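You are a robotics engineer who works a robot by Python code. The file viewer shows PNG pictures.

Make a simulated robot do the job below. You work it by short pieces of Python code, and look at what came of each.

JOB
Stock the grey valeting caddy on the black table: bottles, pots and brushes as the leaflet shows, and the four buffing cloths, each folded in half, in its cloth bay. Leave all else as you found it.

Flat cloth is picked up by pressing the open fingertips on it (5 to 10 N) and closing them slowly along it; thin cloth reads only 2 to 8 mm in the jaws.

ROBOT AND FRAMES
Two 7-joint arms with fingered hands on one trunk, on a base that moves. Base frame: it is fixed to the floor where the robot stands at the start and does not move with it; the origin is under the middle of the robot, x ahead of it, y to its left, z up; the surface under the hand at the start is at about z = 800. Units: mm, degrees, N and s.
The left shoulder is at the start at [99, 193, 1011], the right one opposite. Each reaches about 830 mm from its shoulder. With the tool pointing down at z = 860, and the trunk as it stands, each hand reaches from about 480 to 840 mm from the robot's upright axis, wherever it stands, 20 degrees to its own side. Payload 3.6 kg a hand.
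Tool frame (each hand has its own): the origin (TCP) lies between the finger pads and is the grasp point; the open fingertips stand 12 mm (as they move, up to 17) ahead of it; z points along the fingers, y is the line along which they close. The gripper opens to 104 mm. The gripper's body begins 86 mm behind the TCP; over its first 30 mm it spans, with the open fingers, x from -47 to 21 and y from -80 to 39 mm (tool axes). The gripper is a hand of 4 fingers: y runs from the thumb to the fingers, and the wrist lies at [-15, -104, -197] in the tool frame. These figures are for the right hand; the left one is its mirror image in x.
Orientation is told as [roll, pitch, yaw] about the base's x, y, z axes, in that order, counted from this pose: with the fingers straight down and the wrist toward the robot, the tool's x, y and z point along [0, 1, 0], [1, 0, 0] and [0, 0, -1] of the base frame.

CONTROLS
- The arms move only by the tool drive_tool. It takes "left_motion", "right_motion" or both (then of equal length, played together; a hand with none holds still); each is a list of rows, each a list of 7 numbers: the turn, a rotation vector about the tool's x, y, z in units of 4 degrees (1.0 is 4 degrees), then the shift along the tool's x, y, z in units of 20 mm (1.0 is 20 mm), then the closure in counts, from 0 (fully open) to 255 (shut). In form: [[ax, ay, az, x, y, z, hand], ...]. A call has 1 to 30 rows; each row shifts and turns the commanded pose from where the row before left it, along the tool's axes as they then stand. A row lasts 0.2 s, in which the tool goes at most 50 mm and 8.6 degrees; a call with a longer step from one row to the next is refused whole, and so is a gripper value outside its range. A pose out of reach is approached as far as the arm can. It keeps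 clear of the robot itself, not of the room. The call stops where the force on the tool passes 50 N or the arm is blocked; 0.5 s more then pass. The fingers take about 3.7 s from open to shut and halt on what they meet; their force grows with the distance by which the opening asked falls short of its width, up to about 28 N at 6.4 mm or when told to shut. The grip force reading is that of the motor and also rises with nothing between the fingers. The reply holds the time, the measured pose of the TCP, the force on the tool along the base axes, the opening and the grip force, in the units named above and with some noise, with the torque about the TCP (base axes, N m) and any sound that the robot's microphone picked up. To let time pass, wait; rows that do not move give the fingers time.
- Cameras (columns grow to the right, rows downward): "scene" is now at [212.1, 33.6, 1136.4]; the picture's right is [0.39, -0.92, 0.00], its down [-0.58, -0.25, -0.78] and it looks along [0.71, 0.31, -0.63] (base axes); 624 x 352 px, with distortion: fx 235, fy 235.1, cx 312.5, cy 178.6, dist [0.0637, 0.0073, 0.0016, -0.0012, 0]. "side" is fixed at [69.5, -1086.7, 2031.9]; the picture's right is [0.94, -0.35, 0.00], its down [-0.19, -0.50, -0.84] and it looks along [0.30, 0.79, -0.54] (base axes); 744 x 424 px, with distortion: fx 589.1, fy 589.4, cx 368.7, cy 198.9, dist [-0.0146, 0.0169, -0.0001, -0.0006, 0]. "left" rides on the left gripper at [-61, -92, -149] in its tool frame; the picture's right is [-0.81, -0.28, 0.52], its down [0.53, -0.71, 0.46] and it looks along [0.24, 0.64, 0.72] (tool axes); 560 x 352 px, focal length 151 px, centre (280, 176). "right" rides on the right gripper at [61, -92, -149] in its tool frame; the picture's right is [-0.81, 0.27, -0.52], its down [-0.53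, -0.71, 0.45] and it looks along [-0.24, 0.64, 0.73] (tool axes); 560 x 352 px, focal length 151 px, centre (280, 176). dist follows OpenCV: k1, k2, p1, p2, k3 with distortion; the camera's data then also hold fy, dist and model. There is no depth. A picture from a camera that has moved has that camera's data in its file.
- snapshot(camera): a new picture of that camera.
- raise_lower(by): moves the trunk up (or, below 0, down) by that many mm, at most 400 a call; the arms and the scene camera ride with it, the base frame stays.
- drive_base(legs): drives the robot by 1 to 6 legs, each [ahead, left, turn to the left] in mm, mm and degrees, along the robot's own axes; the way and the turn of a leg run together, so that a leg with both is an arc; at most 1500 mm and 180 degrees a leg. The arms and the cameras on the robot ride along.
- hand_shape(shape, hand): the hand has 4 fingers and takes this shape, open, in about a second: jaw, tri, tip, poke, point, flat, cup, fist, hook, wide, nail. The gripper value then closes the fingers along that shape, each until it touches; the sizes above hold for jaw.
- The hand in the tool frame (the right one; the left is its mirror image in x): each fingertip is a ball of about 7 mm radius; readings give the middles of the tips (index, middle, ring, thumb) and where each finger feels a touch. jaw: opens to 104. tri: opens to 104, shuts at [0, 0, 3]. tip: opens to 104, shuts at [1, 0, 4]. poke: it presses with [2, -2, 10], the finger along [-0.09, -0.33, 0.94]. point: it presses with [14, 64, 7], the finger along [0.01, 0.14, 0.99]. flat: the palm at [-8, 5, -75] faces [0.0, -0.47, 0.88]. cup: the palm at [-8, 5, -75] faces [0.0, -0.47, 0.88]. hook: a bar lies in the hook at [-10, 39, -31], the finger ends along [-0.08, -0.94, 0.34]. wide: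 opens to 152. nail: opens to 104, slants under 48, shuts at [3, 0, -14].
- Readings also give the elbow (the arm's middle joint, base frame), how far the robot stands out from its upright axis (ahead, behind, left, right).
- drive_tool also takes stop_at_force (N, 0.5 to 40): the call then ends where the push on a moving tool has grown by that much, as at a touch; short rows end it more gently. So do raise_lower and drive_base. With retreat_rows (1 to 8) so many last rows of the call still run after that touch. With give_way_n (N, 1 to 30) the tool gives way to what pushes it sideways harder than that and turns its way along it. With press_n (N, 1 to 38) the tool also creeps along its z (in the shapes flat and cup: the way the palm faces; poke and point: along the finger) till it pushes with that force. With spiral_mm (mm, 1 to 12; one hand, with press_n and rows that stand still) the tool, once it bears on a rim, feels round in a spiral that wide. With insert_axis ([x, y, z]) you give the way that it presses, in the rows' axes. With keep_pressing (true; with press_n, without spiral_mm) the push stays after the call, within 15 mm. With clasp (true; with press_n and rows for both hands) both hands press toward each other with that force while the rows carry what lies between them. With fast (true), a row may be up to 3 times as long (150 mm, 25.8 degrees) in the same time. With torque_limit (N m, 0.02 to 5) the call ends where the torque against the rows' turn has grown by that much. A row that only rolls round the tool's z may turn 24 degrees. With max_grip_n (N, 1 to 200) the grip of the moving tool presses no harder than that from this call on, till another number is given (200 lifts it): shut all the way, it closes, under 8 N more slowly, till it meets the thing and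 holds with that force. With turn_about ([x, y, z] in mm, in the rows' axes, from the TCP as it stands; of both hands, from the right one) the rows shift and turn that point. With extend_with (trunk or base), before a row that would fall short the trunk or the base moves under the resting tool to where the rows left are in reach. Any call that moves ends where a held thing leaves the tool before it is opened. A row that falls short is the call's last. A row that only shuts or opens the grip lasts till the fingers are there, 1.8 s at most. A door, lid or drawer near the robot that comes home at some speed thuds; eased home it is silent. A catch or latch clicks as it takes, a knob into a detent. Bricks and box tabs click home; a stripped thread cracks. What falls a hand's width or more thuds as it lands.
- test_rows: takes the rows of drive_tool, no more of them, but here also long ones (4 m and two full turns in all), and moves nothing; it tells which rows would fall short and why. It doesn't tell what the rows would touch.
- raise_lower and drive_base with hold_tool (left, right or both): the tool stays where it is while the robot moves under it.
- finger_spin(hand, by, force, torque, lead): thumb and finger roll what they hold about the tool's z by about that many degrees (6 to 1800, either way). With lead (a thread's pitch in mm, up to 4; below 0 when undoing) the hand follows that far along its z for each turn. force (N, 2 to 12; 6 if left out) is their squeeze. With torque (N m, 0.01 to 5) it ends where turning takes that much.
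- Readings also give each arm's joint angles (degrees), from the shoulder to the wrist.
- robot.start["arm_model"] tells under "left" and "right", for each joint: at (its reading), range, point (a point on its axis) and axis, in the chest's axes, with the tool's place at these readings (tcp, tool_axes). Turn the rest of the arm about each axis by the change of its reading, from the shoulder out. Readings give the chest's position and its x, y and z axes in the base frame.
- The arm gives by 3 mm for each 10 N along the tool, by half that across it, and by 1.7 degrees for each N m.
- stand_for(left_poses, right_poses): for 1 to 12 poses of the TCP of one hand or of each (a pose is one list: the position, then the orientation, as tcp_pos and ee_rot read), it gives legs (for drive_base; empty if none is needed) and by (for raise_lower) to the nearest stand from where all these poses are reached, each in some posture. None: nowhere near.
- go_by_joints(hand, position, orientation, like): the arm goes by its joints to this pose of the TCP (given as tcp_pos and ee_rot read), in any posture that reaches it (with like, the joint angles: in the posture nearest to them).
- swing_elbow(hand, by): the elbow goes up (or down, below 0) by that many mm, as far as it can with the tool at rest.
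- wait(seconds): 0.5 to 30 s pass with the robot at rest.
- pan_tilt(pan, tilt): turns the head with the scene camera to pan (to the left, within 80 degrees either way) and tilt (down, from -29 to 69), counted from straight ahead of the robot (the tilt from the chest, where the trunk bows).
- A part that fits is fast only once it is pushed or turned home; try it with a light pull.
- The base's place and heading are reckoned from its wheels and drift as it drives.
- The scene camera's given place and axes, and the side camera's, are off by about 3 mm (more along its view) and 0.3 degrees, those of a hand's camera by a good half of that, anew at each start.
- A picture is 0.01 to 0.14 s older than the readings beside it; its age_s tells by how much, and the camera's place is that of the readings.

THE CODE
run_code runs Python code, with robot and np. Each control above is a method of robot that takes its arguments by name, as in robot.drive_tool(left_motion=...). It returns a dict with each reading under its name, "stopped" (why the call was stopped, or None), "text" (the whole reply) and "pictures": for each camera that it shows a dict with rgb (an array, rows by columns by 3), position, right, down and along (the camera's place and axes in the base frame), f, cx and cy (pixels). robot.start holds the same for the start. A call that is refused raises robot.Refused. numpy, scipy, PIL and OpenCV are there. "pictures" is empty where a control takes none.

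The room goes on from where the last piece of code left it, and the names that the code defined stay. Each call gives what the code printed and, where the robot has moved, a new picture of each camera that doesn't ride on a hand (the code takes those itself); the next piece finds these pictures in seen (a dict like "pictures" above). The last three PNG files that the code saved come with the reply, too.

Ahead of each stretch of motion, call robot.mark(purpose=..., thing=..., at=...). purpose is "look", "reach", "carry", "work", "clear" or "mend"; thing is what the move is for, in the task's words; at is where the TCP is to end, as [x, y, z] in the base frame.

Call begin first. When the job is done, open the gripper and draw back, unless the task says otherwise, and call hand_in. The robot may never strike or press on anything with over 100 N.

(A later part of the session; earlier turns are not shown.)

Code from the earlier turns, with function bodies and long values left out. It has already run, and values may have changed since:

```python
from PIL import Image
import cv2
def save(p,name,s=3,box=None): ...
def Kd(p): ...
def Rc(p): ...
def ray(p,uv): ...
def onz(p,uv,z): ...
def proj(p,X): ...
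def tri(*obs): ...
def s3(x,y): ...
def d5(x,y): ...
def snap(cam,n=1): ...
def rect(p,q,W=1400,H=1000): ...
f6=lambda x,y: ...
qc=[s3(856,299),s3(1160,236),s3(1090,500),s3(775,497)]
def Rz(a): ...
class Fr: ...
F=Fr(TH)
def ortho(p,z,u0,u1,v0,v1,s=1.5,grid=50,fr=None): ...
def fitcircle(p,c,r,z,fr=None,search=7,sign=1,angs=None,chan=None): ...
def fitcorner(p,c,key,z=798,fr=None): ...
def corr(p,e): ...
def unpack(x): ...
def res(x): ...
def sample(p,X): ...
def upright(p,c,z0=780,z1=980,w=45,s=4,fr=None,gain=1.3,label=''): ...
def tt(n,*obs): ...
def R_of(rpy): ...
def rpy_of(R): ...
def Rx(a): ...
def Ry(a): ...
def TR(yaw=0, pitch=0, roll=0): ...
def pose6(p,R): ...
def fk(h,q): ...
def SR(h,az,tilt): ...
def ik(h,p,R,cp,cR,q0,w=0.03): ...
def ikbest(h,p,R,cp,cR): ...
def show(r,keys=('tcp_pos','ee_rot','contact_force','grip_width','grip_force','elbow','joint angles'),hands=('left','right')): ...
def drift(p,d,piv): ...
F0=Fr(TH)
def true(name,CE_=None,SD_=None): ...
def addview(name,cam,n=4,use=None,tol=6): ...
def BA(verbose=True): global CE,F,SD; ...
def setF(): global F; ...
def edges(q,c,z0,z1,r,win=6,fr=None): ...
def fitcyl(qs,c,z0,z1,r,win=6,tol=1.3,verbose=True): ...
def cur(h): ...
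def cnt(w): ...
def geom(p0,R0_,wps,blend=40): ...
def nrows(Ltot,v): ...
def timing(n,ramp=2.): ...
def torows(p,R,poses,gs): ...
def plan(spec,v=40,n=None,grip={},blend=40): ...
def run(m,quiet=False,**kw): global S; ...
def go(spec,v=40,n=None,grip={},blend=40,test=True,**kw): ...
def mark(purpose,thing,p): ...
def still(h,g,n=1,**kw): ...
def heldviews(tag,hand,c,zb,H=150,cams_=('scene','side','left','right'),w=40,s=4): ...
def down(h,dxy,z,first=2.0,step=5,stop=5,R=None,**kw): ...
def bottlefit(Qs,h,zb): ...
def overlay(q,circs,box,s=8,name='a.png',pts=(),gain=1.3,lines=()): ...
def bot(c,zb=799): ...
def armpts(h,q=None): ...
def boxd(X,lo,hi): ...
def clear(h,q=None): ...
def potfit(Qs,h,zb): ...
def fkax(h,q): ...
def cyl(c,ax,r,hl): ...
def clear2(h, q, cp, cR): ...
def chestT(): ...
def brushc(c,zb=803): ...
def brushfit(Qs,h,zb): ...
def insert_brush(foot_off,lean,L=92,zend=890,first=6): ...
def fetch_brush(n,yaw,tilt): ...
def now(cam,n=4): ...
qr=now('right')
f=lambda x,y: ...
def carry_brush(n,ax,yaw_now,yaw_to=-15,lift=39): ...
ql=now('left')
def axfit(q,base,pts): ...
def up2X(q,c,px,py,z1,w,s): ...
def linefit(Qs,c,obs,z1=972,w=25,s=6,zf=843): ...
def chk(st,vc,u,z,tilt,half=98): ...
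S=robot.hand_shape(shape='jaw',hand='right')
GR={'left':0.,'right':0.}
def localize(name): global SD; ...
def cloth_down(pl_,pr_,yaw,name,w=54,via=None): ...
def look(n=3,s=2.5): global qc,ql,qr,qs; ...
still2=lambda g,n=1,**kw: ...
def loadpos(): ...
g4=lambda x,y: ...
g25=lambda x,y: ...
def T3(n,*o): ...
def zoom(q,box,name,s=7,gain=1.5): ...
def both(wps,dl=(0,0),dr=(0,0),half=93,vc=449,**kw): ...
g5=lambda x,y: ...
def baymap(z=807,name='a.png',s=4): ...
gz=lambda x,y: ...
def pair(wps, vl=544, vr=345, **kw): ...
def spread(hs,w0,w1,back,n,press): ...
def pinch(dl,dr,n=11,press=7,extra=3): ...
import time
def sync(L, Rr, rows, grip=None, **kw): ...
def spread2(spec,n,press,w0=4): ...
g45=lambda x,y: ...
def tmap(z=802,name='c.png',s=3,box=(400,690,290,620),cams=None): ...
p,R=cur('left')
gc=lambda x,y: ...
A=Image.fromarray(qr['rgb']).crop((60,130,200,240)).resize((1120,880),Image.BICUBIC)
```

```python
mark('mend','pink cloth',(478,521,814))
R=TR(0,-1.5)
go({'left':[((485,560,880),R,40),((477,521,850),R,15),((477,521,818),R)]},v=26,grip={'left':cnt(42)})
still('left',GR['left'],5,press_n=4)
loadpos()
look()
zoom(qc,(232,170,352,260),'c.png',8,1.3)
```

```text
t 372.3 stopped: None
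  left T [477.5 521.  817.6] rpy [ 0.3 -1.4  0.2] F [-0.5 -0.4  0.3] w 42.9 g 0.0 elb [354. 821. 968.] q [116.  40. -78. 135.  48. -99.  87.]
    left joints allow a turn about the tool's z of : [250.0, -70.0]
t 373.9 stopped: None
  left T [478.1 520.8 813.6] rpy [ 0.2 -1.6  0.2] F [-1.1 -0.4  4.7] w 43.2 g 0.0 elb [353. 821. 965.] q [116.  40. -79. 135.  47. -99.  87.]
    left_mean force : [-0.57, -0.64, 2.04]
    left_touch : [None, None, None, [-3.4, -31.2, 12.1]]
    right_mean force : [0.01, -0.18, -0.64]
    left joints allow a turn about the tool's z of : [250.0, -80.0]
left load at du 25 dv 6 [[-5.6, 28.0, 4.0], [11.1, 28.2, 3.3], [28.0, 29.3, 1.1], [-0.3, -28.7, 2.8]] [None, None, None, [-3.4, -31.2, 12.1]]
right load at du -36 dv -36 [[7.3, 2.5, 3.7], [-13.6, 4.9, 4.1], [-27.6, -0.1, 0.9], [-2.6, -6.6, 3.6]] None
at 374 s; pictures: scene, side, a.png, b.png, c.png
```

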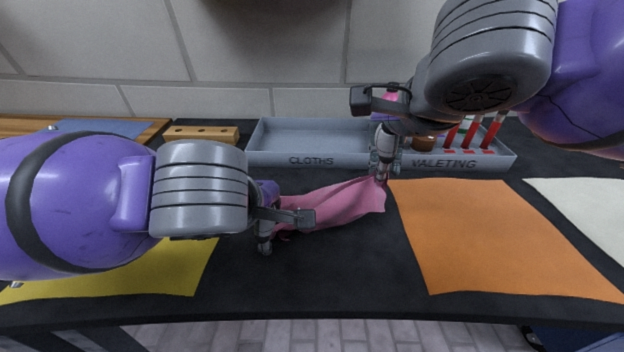

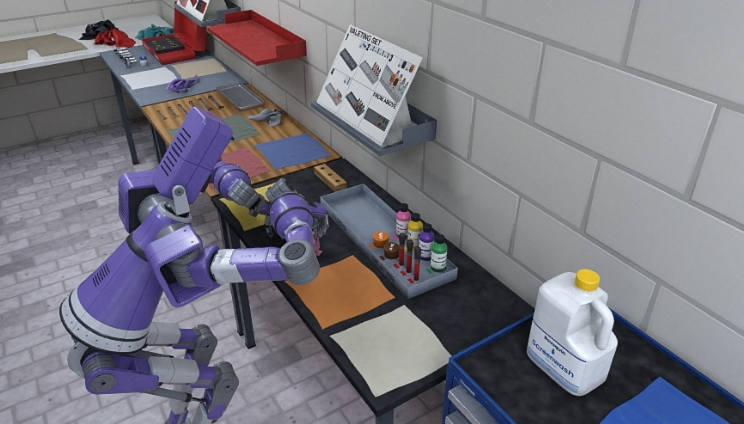

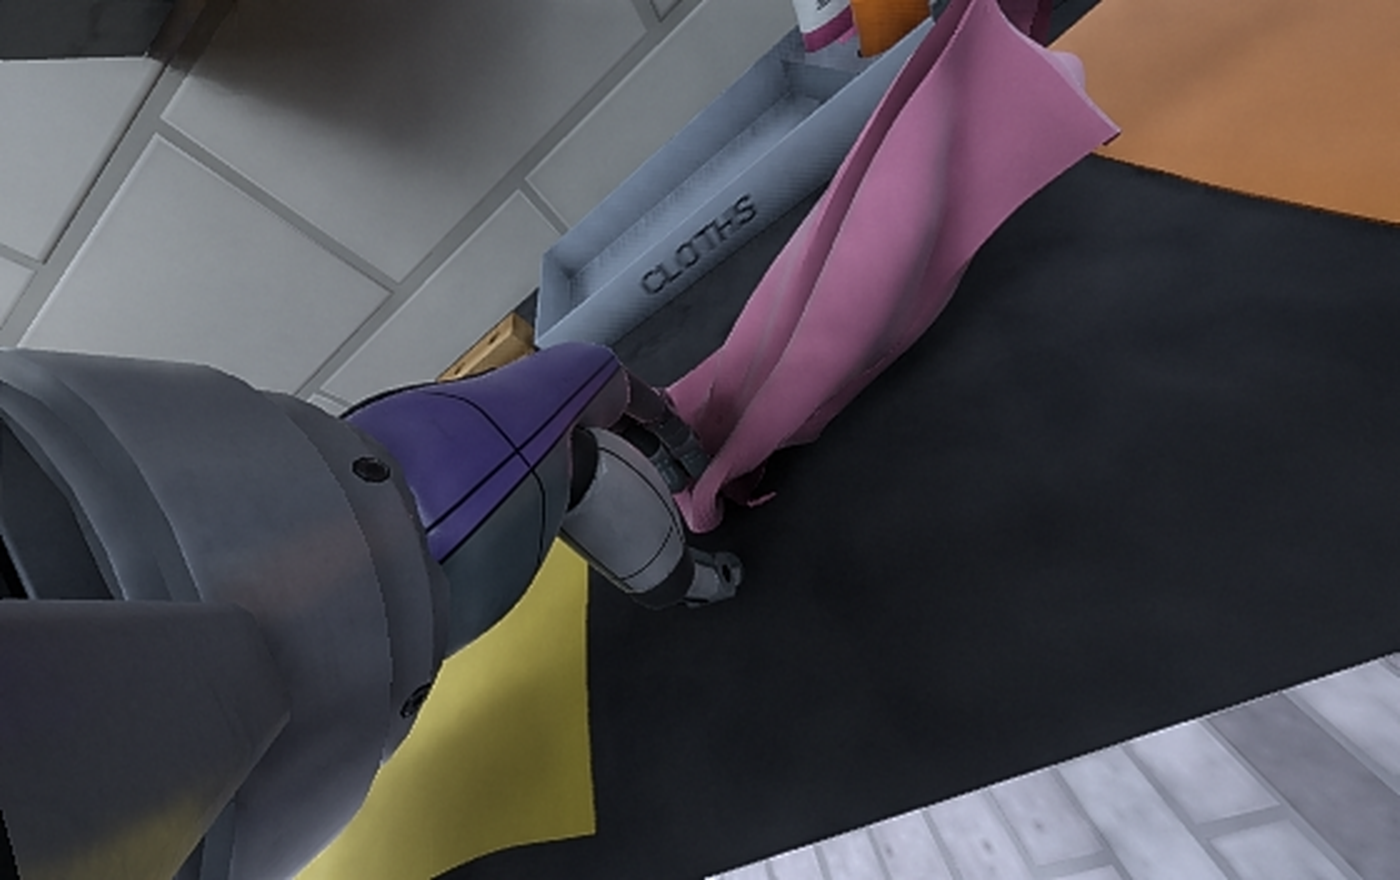

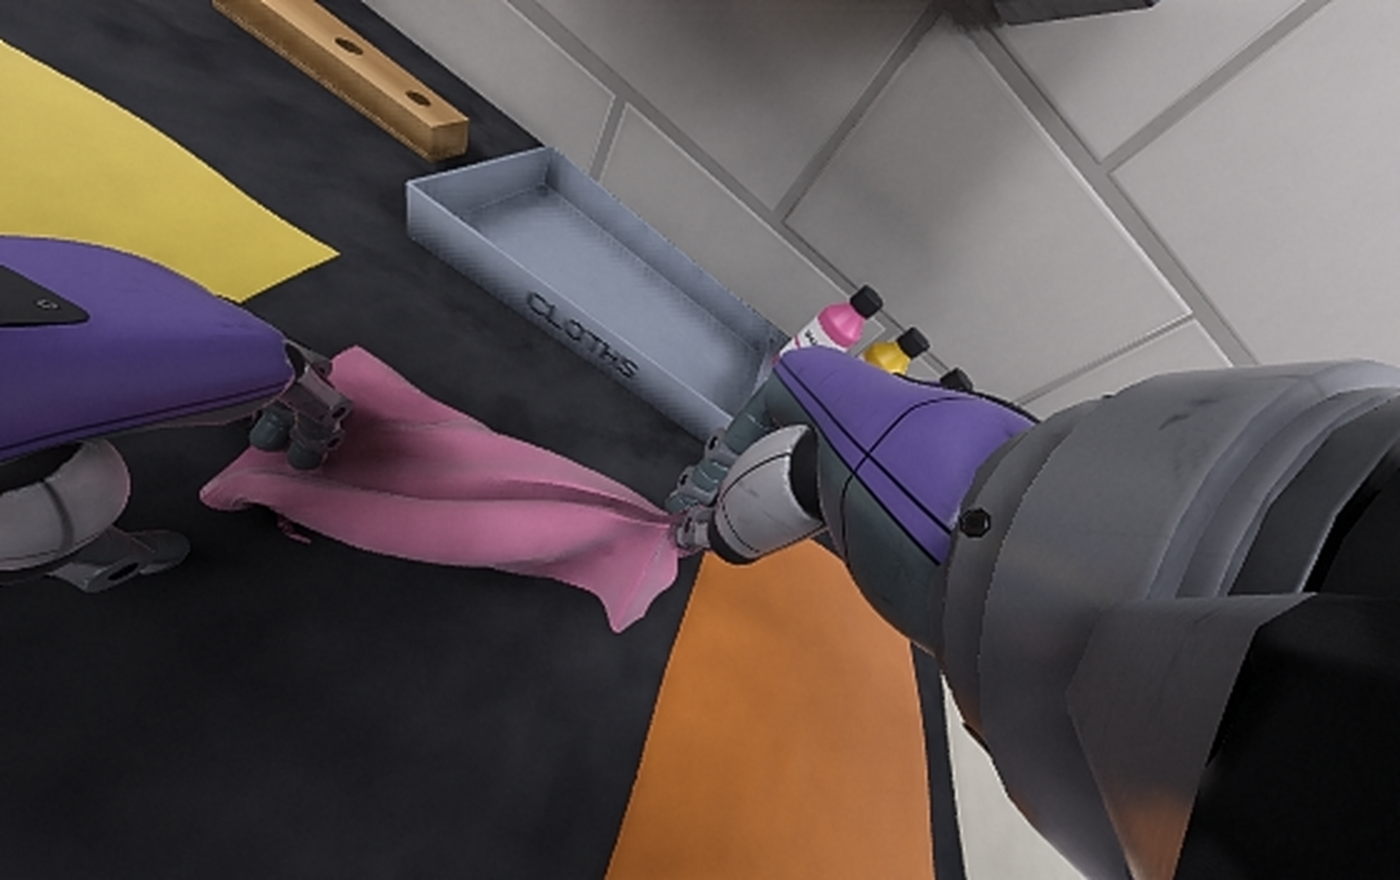

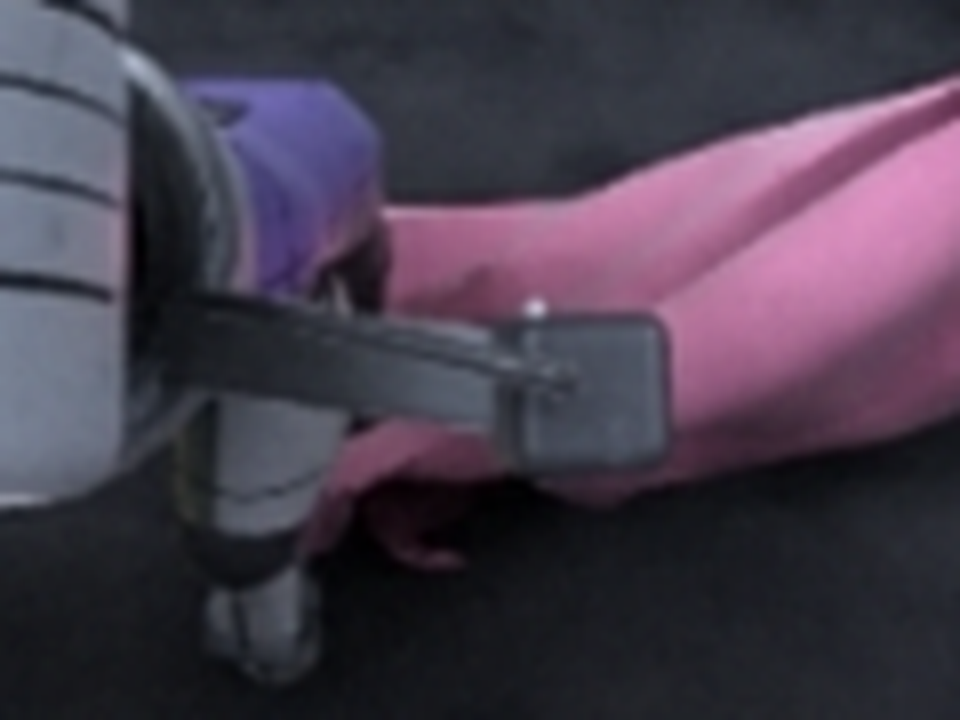

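```python
look()
```

```text
at 374 s; pictures: a.png, b.png
```

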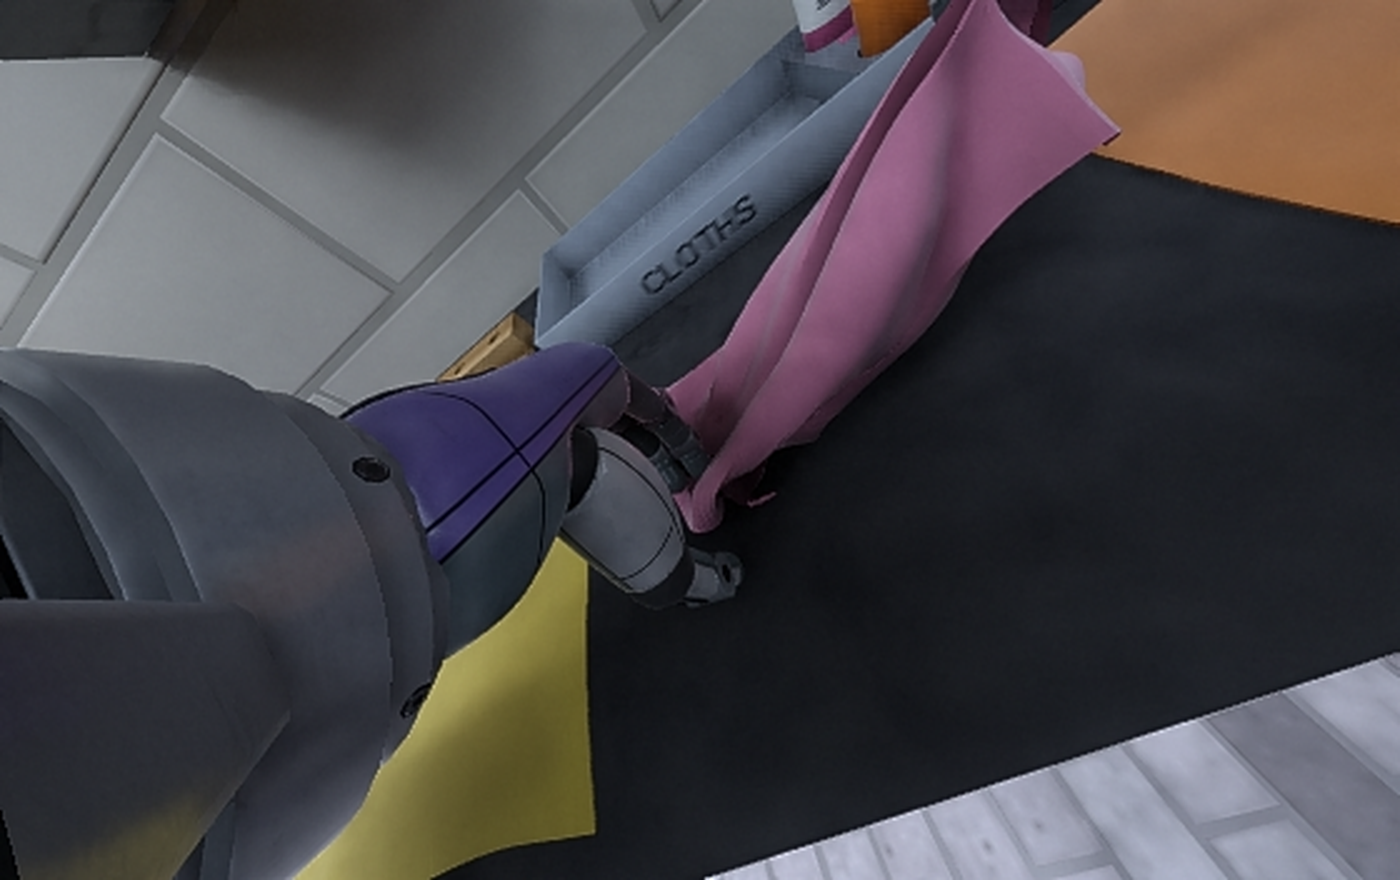

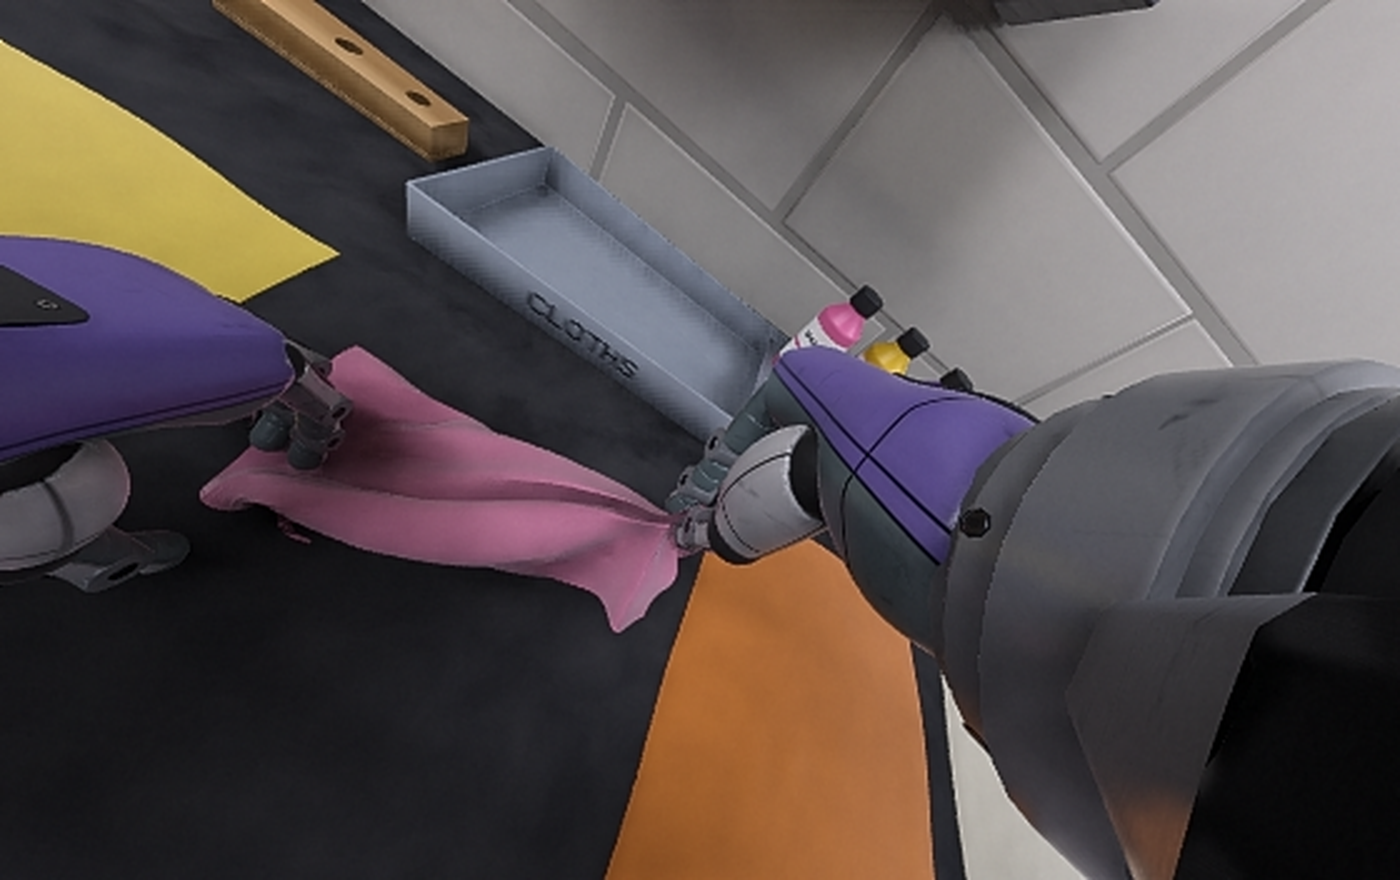

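```python
mark('mend','pink buffing cloth',(492,521,813))
pinch(14,None,n=7,press=4,extra=3)
print(cur('left')[0],cur('right')[0],S['left_fingertips'],S.get('left_touch'))
look()
```

```text
t 376.4 stopped: None
  left T [491.9 521.3 815.1] rpy [ 0.2 -1.6  0.2] F [ 0.3 -0.8  3.2] w 0.0 g 28.0 elb [354. 820. 966.] q [116.  40. -78. 132.  47. -97.  84.]
    left_mean force : [0.37, -0.25, 4.57]
    right_mean force : [-0.06, 0.0, -0.72]
    left joints allow a turn about the tool's z of : [240.0, -90.0]
[491.9 521.3 815.1] [531.4 342.3 904.8] [[-5.4, 6.7, 4.3], [11.4, 2.1, 4.5], [27.6, -0.9, 0.7], [-0.1, -7.2, 4.1]] None
at 377 s; pictures: scene, side, a.png, b.png
```

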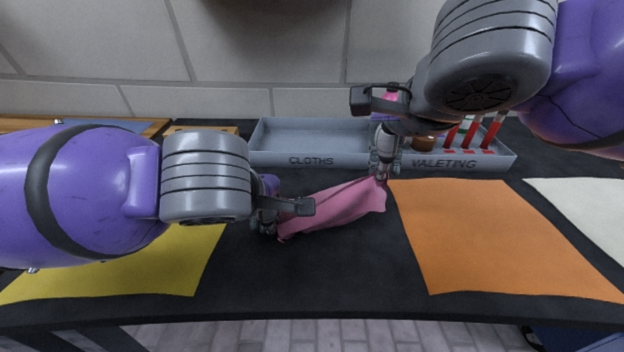

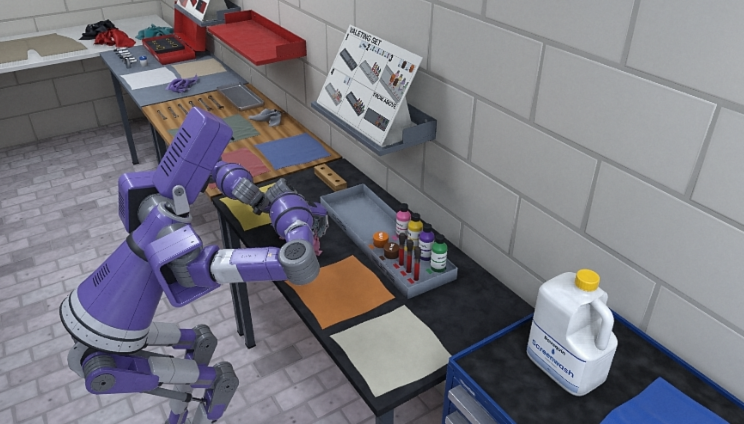

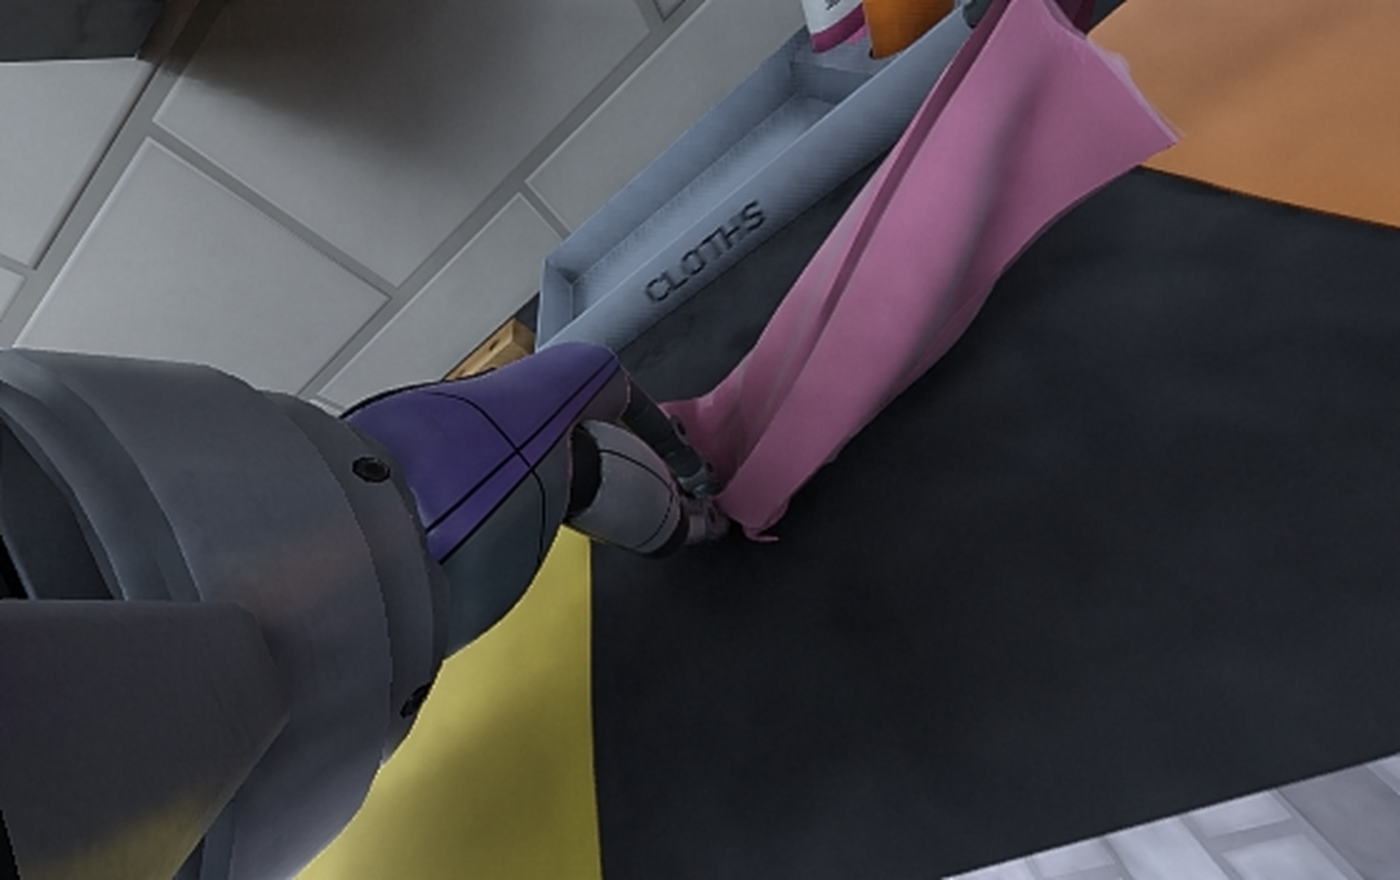

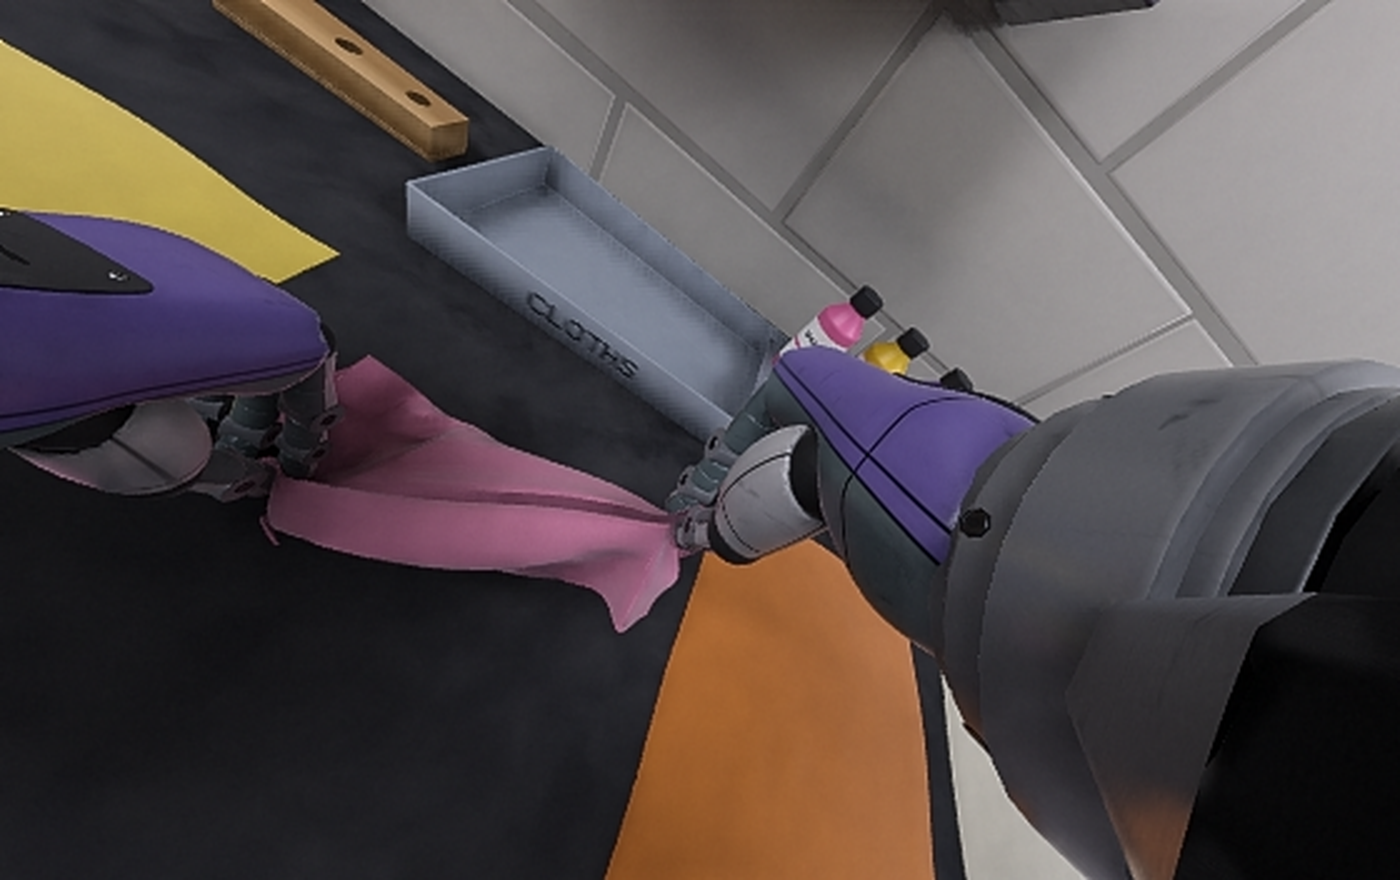

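```python
mark('mend','pink buffing cloth',(560,548,1000))
sync([((497,530,860),0),((535,545,950),0),((560,548,1000),0)],[((533,344,915),0),((545,347,955),0),((560,349,980),0)],[4,5,4])
look()
```

```text
t 380.1 stopped: None
  left T [560.9 548.  998.1] rpy [-0.   0.4  0.1] F [-0.8 -0.3 -0.1] w 0.0 g 28.1 elb [ 367.  801. 1058.] q [ 135.   36.  -64.  106.   69. -103.   62.]
  right T [560.1 348.7 979.9] rpy [ 0.1  0.  -0.1] F [-0.4 -0.  -0.5] w 0.0 g 28.0 elb [ 352.   77. 1091.] q [ 144.   40.  -80.  109. -105.   93. -112.]
    left joints allow a turn about the tool's z of : [130.0, -110.0]
    right joints allow a turn about the tool's z of : [120.0, -50.0]
at 383 s; pictures: scene, side, a.png, b.png
```

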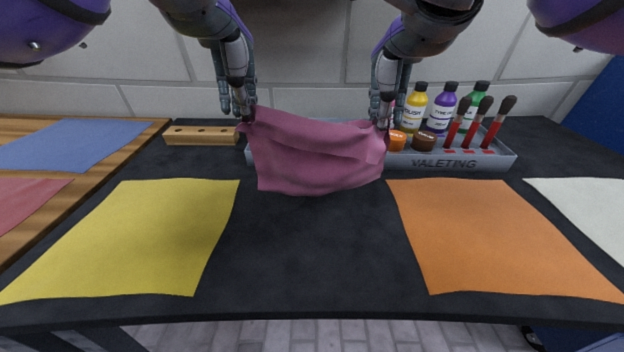

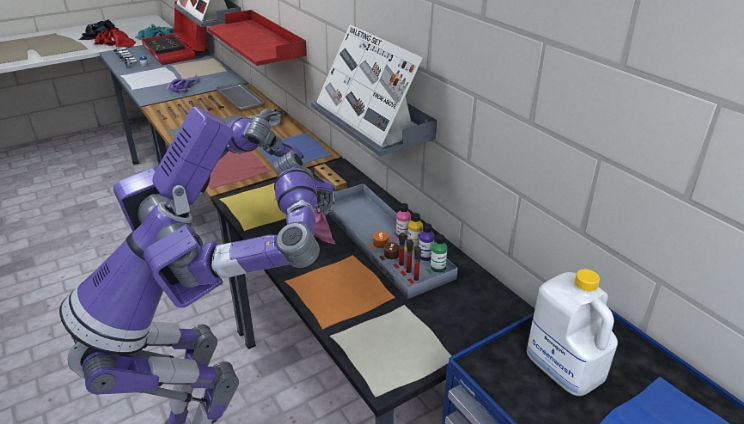

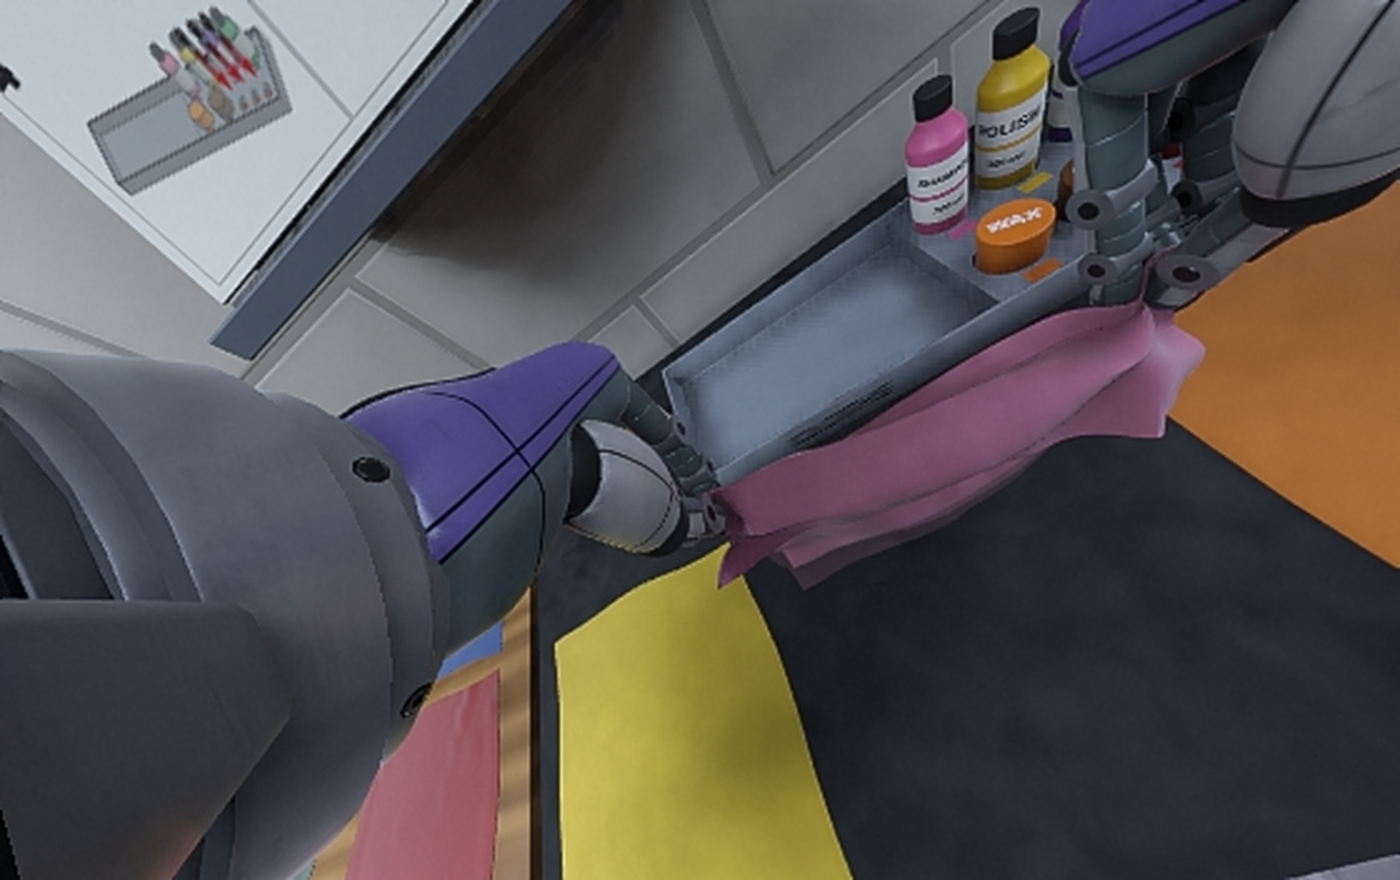

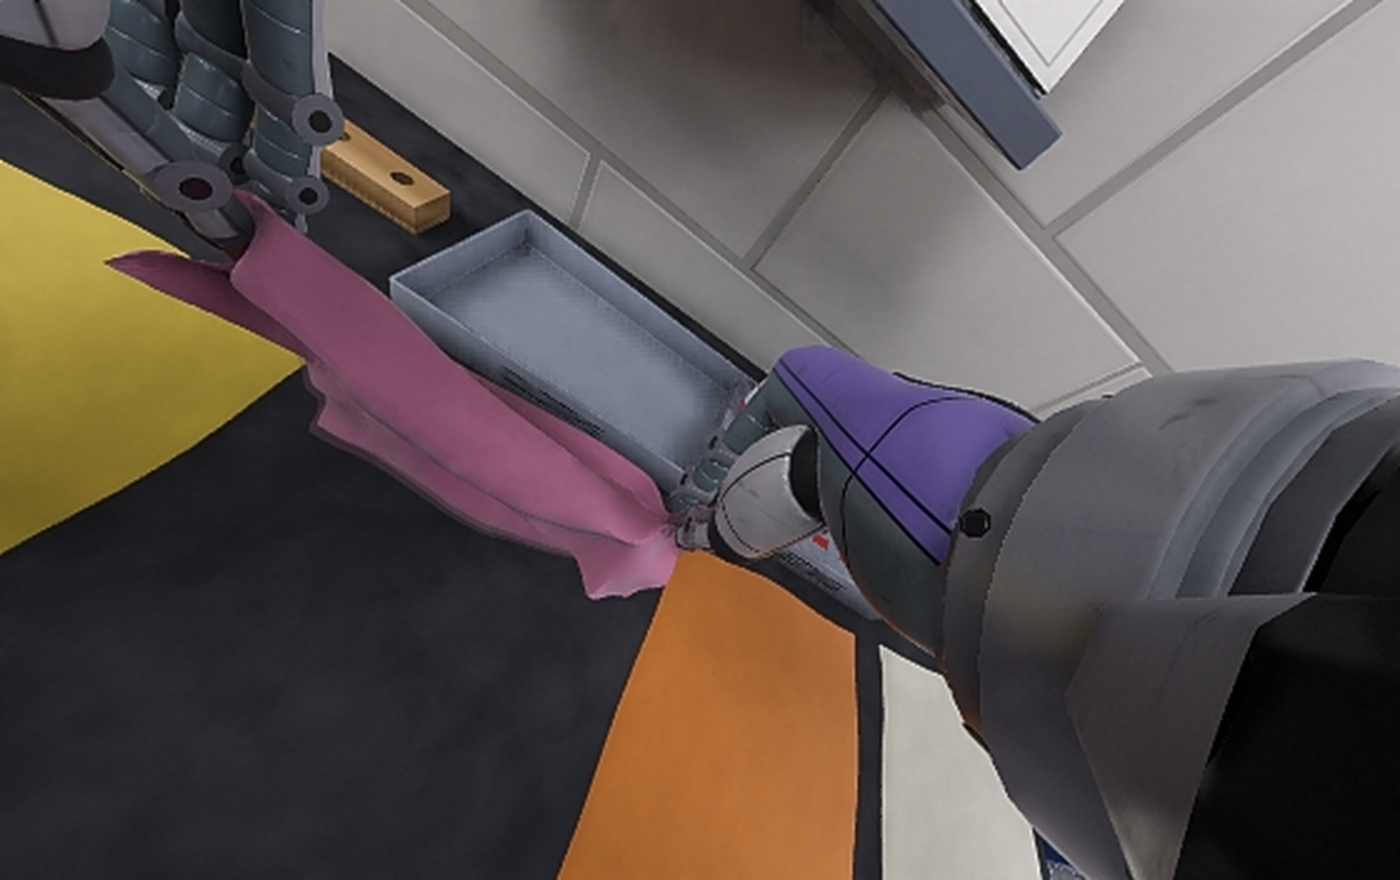

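```python
qc=now('scene',8);ql=now('left',6);qr=now('right',6)
zoom(qc,(220,80,410,210),'c.png',7,1.6)
zoom(ql,(260,100,500,250),'a.png',6,1.7)
zoom(qr,(30,60,290,250),'b.png',5,1.7)
```

```text
at 383 s; pictures: c.png, a.png, b.png
```

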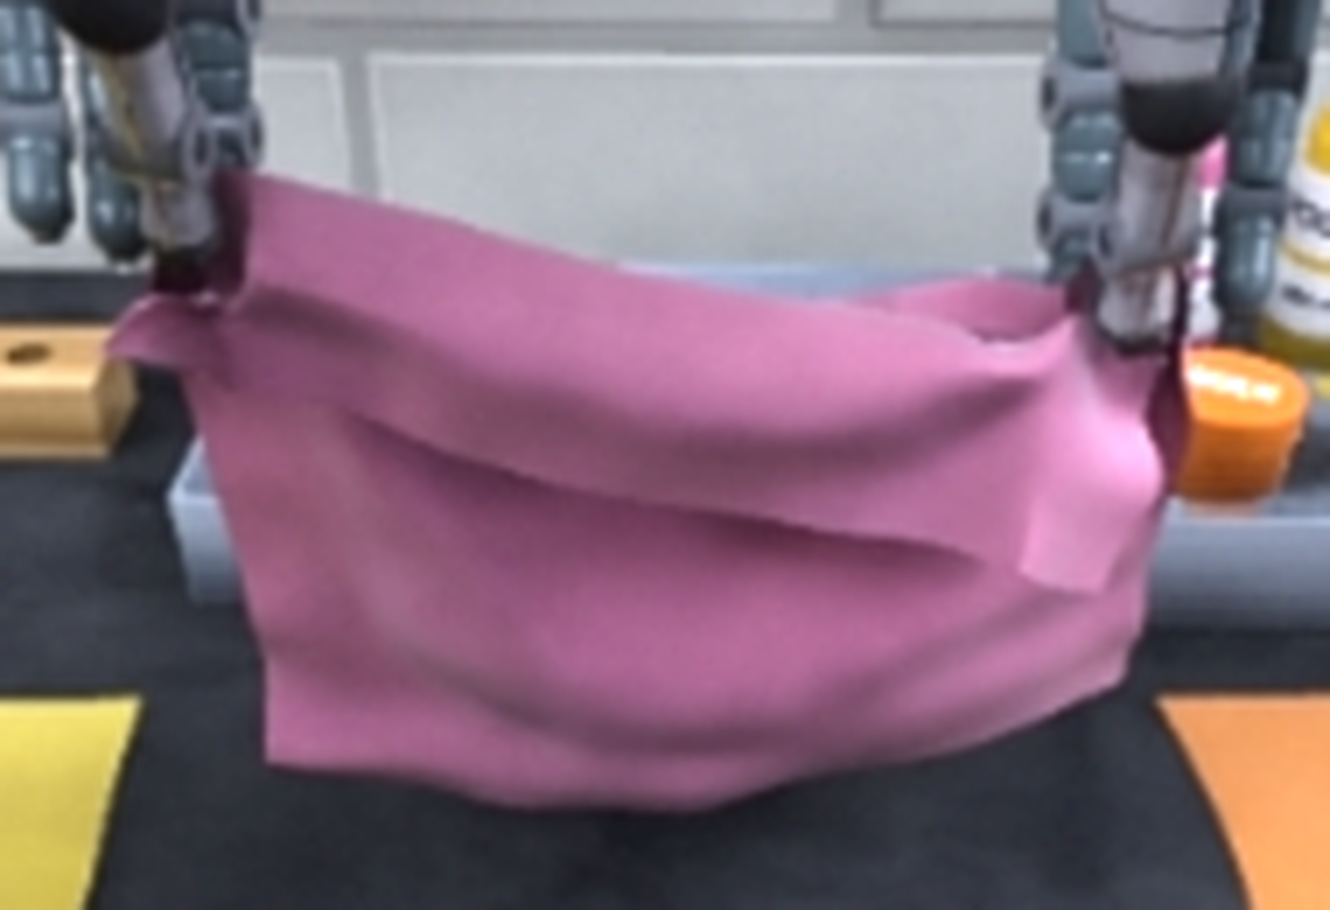

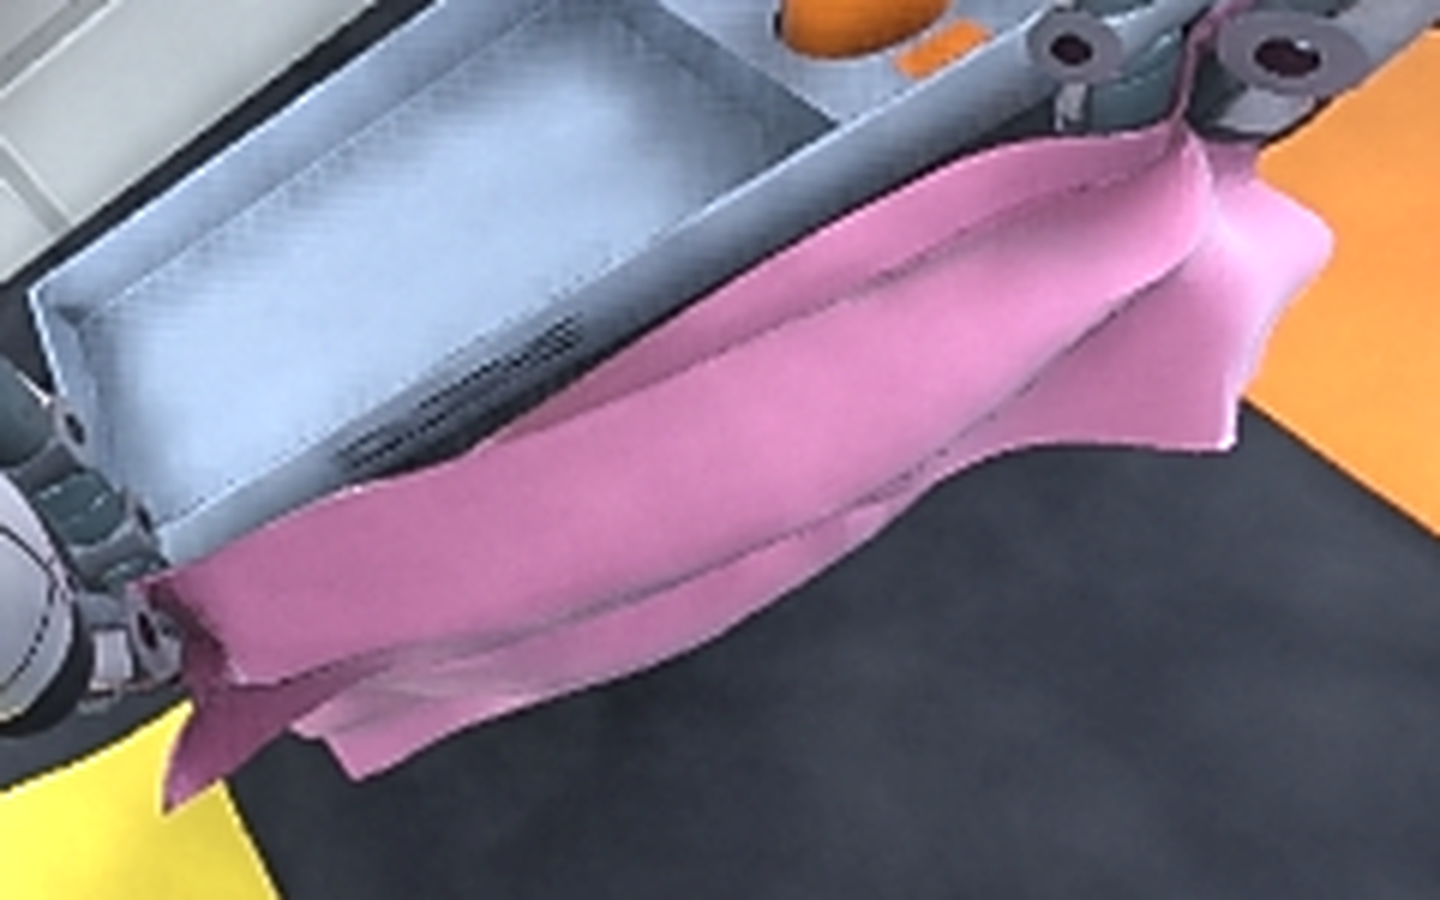

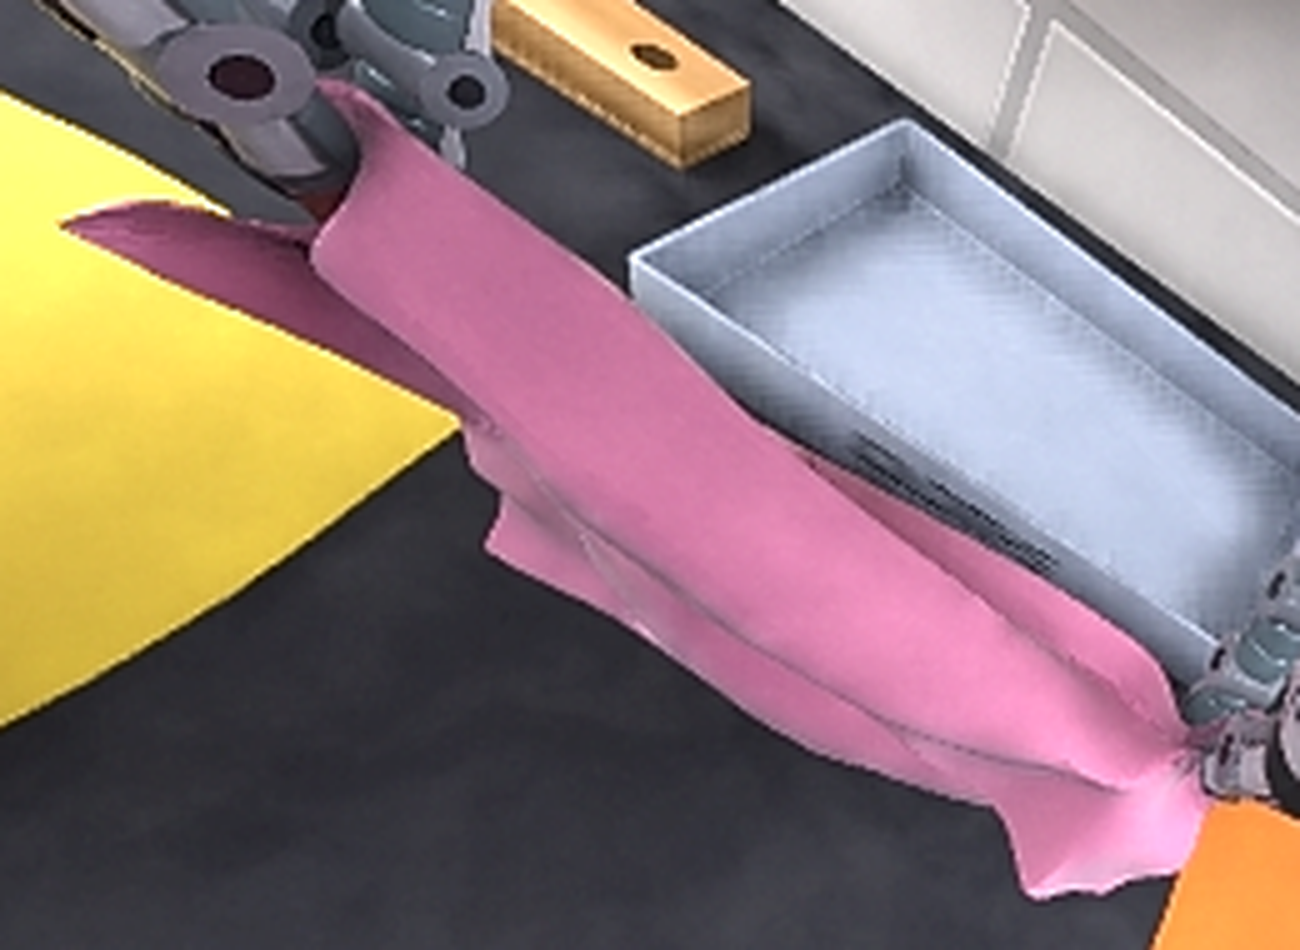

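```python
T3('BL',(qc,(258.3,189.3)),(ql,(319.7,230)),(qr,(127.4,169)))
T3('TL',(qc,(235.4,130.7)),(ql,(287.5,235)),(qr,(42.4,105.2)))
T3('TR',(qc,(377.1,164.3)),(ql,(465.3,174.5)),(qr,(236,239)))
def onplane(q,uv,ax,val):
    K,d=Kd(q);x=cv2.undistortPoints(np.array([[uv]],float),K,np.array(d,float))[0,0]
    dr=Rc(q)@np.array([x[0],x[1],1.]);p=F0.t(np.array(q['position']));dr=F0.R.T@dr
    return p+dr*(val-p[ax])/dr[ax]
for u in (550,565,580):
    print(u,'BR',onplane(qc,(380.7,177.1),0,u),'mid',onplane(qc,(310,195.5),0,u))
print(F.t(F0.b([560,450,900])))
```

```text
BL [564.7 553.8 833. ] [array([-0.5, -0.2]), array([-0.1, -0.4]), array([0.1, 0.7])]
TL [533.4 561.  973.8] [array([-1.1, -0.3]), array([ 1.2, -0.2]), array([ 0.9, -0. ])]
TR [519.8 357.9 922.3] [array([-6.2,  1.2]), array([ 4.7, -2.2]), array([3.7, 1.9])]
550 BR [550.  328.  875.6] mid [550.  452.9 830.3]
565 BR [565.  322.6 863.6] mid [565.  453.3 816.3]
580 BR [580.  317.2 851.7] mid [580.  453.6 802.2]
[562.3 449.6 900. ]
at 383 s; pictures: none, as the robot has not moved
```

```python
mark('carry','pink buffing cloth',(822,554,835))
sync([((620,551,1032),0),((698,554,1036),0),((700,554,992),0)],[((620,352,1005),0),((698,355,1005),0),((700,355,961),0)],[4,5,5])
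look()
print(T3)
```

```text
t 386.3 stopped: None
  left T [700.3 554.2 991.5] rpy [0.  0.  0.1] F [-0.6 -0.2 -0.1] w 0.0 g 28.0 elb [ 395.  738. 1066.] q [136.  23. -69.  69.  63. -88.  41.]
  right T [700.3 355.  960.9] rpy [ 0.1  0.  -0.1] F [ 0.1 -0.1 -0.2] w 0.0 g 28.1 elb [ 393.  148. 1080.] q [ 140.   25.  -83.   73. -110.   80. -132.]
    left joints allow a turn about the tool's z of : [70.0, -70.0]
    right joints allow a turn about the tool's z of : [70.0, -30.0]
<function T3 at 0x7fb9bf2ef4c0>
at 387 s; pictures: scene, side, a.png, b.png
```

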